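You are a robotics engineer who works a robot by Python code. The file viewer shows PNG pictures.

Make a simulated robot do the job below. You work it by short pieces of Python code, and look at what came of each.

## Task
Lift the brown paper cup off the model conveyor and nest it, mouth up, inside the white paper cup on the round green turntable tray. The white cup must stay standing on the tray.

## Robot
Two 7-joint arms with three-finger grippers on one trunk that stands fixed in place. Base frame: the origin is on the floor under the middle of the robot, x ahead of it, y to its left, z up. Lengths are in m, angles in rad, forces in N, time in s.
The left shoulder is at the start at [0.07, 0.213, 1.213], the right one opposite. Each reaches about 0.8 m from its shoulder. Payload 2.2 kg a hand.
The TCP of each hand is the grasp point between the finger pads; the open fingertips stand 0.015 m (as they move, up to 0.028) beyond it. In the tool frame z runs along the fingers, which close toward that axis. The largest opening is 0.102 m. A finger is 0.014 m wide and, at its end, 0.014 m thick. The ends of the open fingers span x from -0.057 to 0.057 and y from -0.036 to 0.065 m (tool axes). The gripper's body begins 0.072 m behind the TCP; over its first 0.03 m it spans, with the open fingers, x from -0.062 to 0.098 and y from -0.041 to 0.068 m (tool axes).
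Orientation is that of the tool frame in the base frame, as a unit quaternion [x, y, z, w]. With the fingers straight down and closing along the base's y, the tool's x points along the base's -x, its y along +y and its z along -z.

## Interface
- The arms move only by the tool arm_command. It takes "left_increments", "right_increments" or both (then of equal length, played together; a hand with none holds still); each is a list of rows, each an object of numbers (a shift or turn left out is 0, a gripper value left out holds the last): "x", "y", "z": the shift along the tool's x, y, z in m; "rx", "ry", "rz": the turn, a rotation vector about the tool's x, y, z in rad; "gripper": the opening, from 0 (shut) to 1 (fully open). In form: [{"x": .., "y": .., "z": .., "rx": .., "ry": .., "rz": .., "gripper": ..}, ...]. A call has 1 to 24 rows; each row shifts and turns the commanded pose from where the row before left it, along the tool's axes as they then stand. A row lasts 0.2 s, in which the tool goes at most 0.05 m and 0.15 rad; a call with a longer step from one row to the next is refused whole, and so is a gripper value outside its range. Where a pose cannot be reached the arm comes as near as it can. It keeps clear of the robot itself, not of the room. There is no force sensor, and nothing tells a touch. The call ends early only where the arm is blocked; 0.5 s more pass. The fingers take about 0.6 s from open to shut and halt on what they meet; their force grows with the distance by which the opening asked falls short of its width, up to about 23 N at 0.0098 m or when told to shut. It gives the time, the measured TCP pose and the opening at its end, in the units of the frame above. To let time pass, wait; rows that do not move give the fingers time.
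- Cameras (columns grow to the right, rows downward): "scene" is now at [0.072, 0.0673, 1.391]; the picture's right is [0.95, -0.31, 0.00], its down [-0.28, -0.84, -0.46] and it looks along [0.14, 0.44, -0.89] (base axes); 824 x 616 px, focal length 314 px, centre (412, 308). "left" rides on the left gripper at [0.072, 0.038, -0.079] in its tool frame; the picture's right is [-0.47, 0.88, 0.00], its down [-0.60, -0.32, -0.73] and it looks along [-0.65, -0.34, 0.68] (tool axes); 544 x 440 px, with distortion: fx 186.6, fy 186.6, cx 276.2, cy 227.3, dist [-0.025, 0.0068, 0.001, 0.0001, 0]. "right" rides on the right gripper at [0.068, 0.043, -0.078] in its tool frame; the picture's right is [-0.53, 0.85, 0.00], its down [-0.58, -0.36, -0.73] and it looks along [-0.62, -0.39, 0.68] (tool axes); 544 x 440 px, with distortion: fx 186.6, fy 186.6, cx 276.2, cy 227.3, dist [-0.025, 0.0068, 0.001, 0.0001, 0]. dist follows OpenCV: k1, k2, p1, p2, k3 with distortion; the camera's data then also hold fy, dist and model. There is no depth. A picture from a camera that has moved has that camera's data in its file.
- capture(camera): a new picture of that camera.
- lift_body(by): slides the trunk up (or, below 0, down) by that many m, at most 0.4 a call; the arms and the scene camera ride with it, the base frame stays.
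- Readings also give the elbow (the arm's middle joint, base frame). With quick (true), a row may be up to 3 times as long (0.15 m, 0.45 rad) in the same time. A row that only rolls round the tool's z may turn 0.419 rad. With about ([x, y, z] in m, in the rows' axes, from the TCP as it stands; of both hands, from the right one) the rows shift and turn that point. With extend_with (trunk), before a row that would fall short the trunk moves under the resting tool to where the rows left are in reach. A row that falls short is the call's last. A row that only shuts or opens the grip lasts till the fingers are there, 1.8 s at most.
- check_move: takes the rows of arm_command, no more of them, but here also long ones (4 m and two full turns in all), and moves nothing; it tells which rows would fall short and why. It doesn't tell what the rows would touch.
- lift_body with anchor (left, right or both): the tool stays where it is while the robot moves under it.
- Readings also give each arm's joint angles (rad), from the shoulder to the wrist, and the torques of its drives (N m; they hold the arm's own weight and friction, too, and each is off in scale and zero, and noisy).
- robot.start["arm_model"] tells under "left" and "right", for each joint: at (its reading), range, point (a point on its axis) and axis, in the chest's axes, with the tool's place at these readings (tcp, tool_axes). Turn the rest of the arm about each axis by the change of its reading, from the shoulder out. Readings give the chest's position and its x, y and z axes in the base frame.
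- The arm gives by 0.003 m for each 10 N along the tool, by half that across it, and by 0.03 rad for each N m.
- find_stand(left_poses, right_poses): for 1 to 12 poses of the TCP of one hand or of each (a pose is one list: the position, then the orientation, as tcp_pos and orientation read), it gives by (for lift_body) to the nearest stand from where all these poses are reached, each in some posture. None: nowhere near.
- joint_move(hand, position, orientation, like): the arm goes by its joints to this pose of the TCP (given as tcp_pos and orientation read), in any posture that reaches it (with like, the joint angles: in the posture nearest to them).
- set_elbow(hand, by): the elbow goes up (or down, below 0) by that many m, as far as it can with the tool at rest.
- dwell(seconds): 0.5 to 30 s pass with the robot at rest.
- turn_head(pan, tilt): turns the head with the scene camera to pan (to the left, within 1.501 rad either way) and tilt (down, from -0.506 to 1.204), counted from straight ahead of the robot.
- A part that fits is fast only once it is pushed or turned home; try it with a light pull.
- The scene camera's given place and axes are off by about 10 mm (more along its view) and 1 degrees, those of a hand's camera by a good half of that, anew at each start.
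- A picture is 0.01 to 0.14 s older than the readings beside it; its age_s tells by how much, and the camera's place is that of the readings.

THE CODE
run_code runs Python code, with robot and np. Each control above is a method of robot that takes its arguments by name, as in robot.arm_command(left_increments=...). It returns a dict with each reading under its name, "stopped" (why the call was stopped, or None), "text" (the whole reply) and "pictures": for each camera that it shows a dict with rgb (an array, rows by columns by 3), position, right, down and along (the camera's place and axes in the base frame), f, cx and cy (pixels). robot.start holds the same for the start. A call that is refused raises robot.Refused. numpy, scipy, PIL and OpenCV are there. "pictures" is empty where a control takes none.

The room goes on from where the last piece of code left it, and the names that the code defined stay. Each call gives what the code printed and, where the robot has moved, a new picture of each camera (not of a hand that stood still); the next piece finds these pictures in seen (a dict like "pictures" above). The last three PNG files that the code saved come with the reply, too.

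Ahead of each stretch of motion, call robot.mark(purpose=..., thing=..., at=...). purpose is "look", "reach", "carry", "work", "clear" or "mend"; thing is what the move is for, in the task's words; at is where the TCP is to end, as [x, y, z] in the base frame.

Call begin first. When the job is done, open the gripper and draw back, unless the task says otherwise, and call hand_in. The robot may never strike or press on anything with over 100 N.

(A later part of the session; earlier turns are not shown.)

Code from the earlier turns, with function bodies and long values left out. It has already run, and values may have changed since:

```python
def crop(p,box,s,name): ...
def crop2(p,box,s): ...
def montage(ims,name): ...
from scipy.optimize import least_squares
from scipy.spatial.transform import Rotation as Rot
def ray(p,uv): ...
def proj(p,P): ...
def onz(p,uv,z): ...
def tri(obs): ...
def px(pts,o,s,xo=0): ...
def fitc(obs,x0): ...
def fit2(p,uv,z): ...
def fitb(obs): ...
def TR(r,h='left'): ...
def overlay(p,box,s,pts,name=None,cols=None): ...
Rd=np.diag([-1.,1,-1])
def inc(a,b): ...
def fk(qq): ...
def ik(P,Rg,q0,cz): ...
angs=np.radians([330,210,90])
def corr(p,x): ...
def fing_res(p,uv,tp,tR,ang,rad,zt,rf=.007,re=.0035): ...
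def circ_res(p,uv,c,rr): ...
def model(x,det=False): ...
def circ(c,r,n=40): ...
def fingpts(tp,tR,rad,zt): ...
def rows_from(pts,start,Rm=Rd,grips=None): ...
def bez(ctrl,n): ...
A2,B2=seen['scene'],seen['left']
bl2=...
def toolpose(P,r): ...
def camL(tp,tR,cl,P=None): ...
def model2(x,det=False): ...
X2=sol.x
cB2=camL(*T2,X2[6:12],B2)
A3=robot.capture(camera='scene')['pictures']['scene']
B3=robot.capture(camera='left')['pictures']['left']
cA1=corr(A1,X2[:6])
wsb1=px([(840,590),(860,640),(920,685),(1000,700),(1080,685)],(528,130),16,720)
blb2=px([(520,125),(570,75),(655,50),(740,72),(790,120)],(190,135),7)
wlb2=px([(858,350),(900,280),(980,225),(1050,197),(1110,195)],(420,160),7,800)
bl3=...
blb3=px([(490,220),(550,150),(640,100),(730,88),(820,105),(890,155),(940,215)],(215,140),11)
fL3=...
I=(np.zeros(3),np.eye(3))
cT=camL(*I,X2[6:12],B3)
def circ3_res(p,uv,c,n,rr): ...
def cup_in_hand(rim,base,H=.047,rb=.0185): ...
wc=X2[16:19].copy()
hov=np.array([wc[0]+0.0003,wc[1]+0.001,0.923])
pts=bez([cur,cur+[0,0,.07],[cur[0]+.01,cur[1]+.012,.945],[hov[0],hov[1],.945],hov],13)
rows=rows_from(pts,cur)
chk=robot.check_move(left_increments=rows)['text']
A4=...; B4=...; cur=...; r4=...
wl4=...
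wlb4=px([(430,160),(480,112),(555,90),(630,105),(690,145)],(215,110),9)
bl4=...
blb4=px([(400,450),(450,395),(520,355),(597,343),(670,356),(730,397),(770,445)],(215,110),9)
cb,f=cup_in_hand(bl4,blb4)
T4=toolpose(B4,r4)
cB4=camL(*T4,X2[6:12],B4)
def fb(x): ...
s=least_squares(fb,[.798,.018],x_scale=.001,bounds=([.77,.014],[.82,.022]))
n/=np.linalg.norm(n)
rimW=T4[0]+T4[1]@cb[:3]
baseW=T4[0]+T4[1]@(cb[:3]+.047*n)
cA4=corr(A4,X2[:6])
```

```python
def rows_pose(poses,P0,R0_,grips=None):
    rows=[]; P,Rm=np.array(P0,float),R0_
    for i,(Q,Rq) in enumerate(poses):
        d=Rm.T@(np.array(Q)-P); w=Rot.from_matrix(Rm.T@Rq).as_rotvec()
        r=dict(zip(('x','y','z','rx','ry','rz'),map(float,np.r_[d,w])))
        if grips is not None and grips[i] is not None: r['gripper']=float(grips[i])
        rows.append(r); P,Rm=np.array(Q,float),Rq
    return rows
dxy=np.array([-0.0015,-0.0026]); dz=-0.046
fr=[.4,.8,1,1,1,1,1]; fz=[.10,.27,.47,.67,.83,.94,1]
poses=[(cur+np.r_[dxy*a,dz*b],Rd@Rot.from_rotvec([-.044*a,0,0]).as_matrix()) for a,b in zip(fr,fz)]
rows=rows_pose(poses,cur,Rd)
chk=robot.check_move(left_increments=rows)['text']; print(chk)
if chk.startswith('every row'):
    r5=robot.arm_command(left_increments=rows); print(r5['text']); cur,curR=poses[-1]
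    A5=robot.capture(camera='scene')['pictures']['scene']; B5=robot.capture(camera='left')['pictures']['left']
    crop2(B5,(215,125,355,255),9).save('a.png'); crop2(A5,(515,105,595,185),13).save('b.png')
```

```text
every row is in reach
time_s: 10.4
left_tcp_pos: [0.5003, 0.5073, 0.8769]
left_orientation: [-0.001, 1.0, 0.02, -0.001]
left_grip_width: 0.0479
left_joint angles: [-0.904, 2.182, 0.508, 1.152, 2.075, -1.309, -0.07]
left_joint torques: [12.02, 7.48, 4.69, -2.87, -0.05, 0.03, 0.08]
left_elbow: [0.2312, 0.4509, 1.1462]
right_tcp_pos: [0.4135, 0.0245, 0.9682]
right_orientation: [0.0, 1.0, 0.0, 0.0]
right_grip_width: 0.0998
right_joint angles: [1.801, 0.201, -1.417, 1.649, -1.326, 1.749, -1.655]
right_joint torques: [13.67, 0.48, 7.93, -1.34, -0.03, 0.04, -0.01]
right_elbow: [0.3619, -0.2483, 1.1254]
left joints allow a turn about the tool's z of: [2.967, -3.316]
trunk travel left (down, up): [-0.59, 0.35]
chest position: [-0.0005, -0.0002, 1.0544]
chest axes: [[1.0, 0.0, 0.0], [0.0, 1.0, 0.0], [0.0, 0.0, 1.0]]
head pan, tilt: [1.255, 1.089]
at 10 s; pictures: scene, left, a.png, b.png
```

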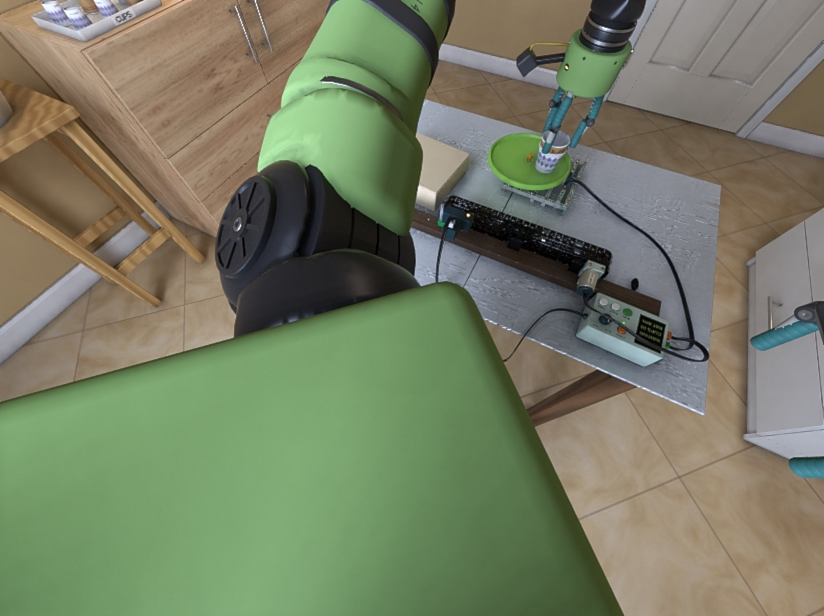

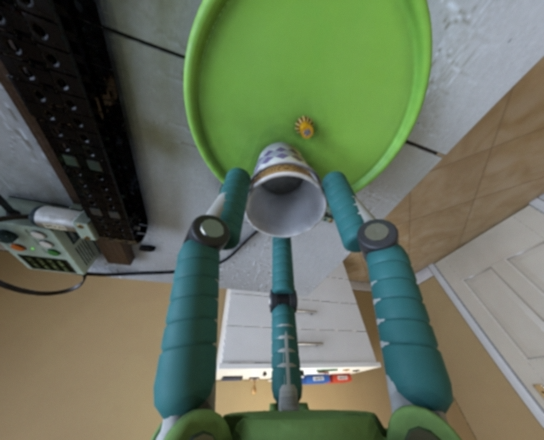

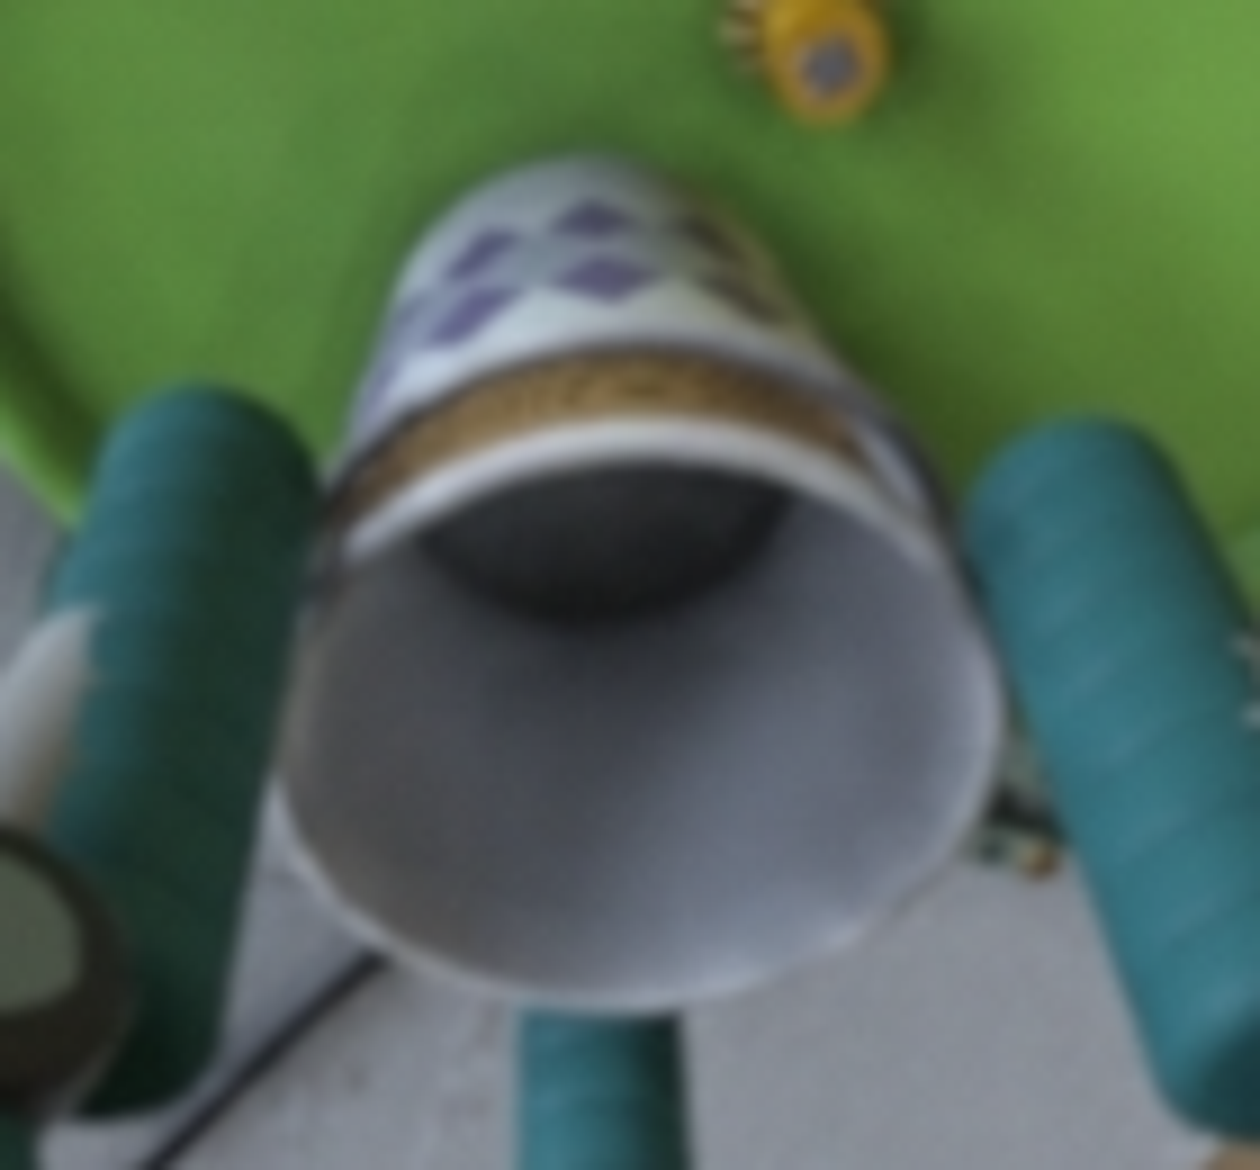

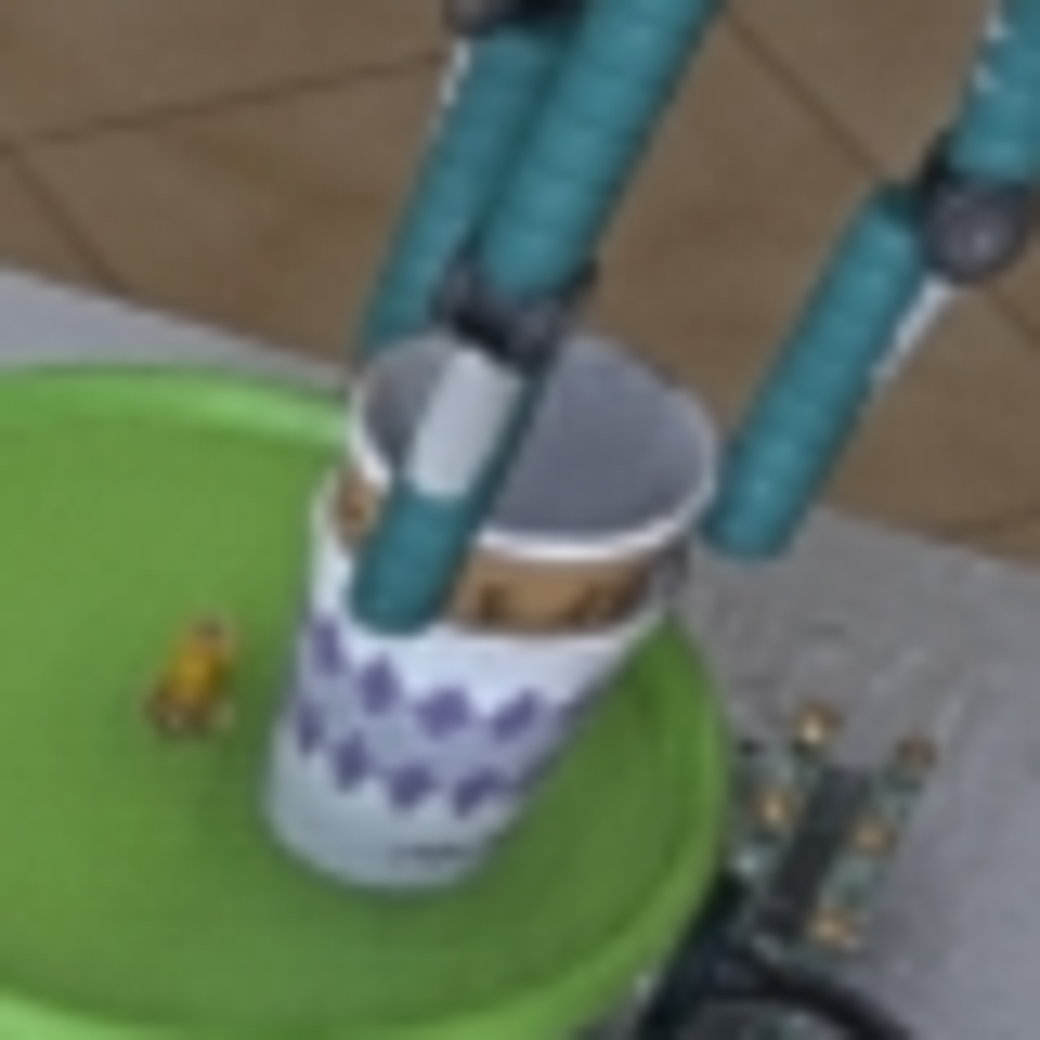

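```python
end=cur+[-0.02,-0.015,0.10]
robot.mark(purpose='clear',thing='brown paper cup',at=[float(v) for v in end])
pts=bez([cur,cur+[0,0,.06],end],6)
poses=[(cur,curR)]+[(P,curR) for P in pts]
rows=rows_pose(poses,cur,curR,grips=[.62,.75,.9,1,1,1,1])
rows[0]={'gripper':.62}
chk=robot.check_move(left_increments=rows)['text']; print(chk)
if chk.startswith('every row'):
    r6=robot.arm_command(left_increments=rows); print(r6['text']); cur=end
    A6=robot.capture(camera='scene')['pictures']['scene']; B6=robot.capture(camera='left')['pictures']['left']
    crop2(B6,(240,80,360,190),9).save('a.png'); crop2(A6,(515,115,585,185),14).save('b.png')
```

```text
every row is in reach
time_s: 12.6
left_tcp_pos: [0.4776, 0.4929, 0.9761]
left_orientation: [0.001, 1.0, 0.021, 0.0]
left_grip_width: 0.1001
left_joint angles: [-0.639, 2.182, 0.499, 1.223, 2.058, -1.531, -0.019]
left_joint torques: [10.87, 10.43, 5.29, -3.33, 0.03, -0.14, 0.01]
left_elbow: [0.1979, 0.4521, 1.1873]
right_tcp_pos: [0.4135, 0.0246, 0.9681]
right_orientation: [0.0, 1.0, 0.0, 0.0]
right_grip_width: 0.0998
right_joint angles: [1.801, 0.201, -1.417, 1.649, -1.326, 1.749, -1.655]
right_joint torques: [13.98, 0.62, 7.93, -1.15, -0.02, 0.04, 0.04]
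right_elbow: [0.3619, -0.2483, 1.1254]
left joints allow a turn about the tool's z of: [2.967, -3.316]
trunk travel left (down, up): [-0.59, 0.35]
chest position: [-0.0004, -0.0002, 1.0543]
chest axes: [[1.0, 0.0, -0.0001], [0.0, 1.0, 0.0], [0.0001, 0.0, 1.0]]
head pan, tilt: [1.255, 1.089]
at 13 s; pictures: scene, left, a.png, b.png
```

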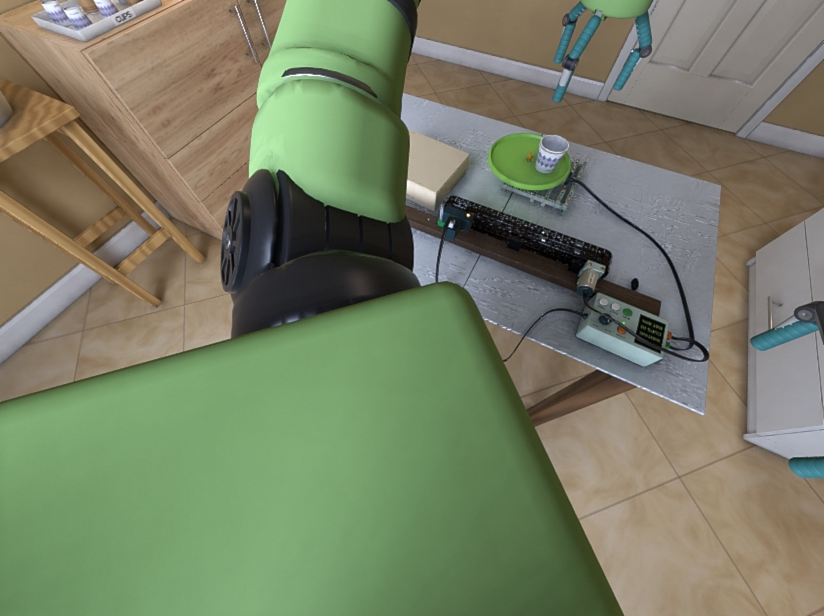

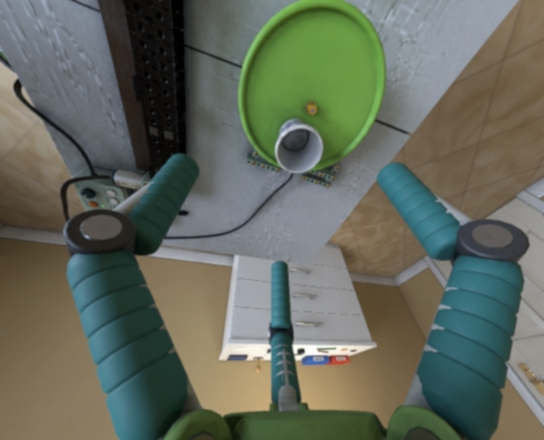

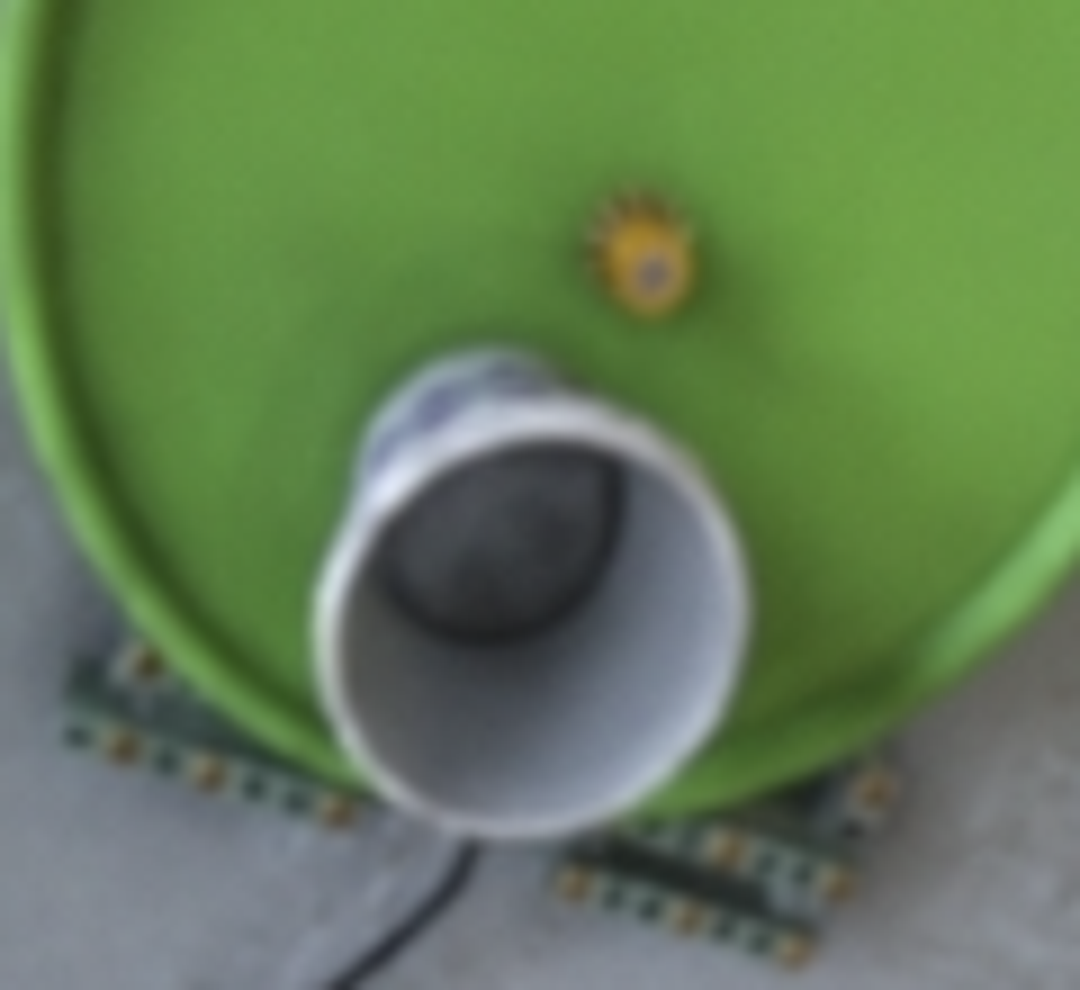

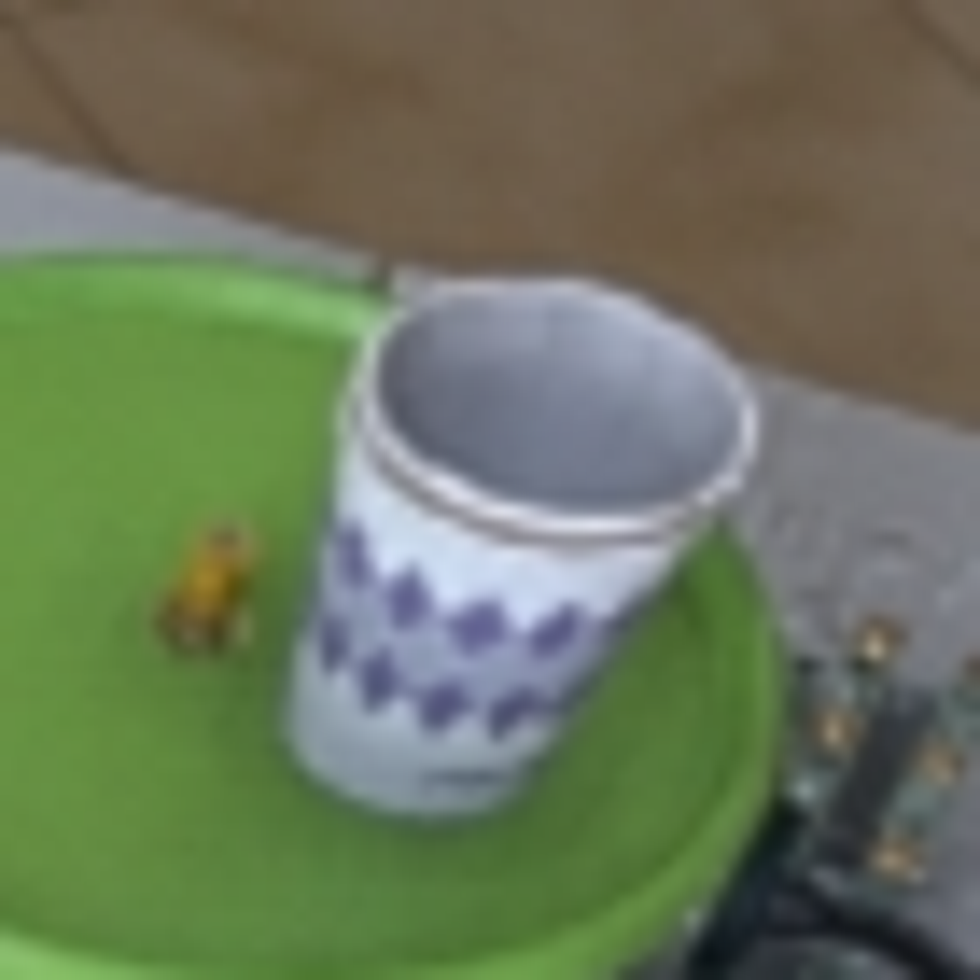

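Request:
hand_in()

```text
Handed in.
```

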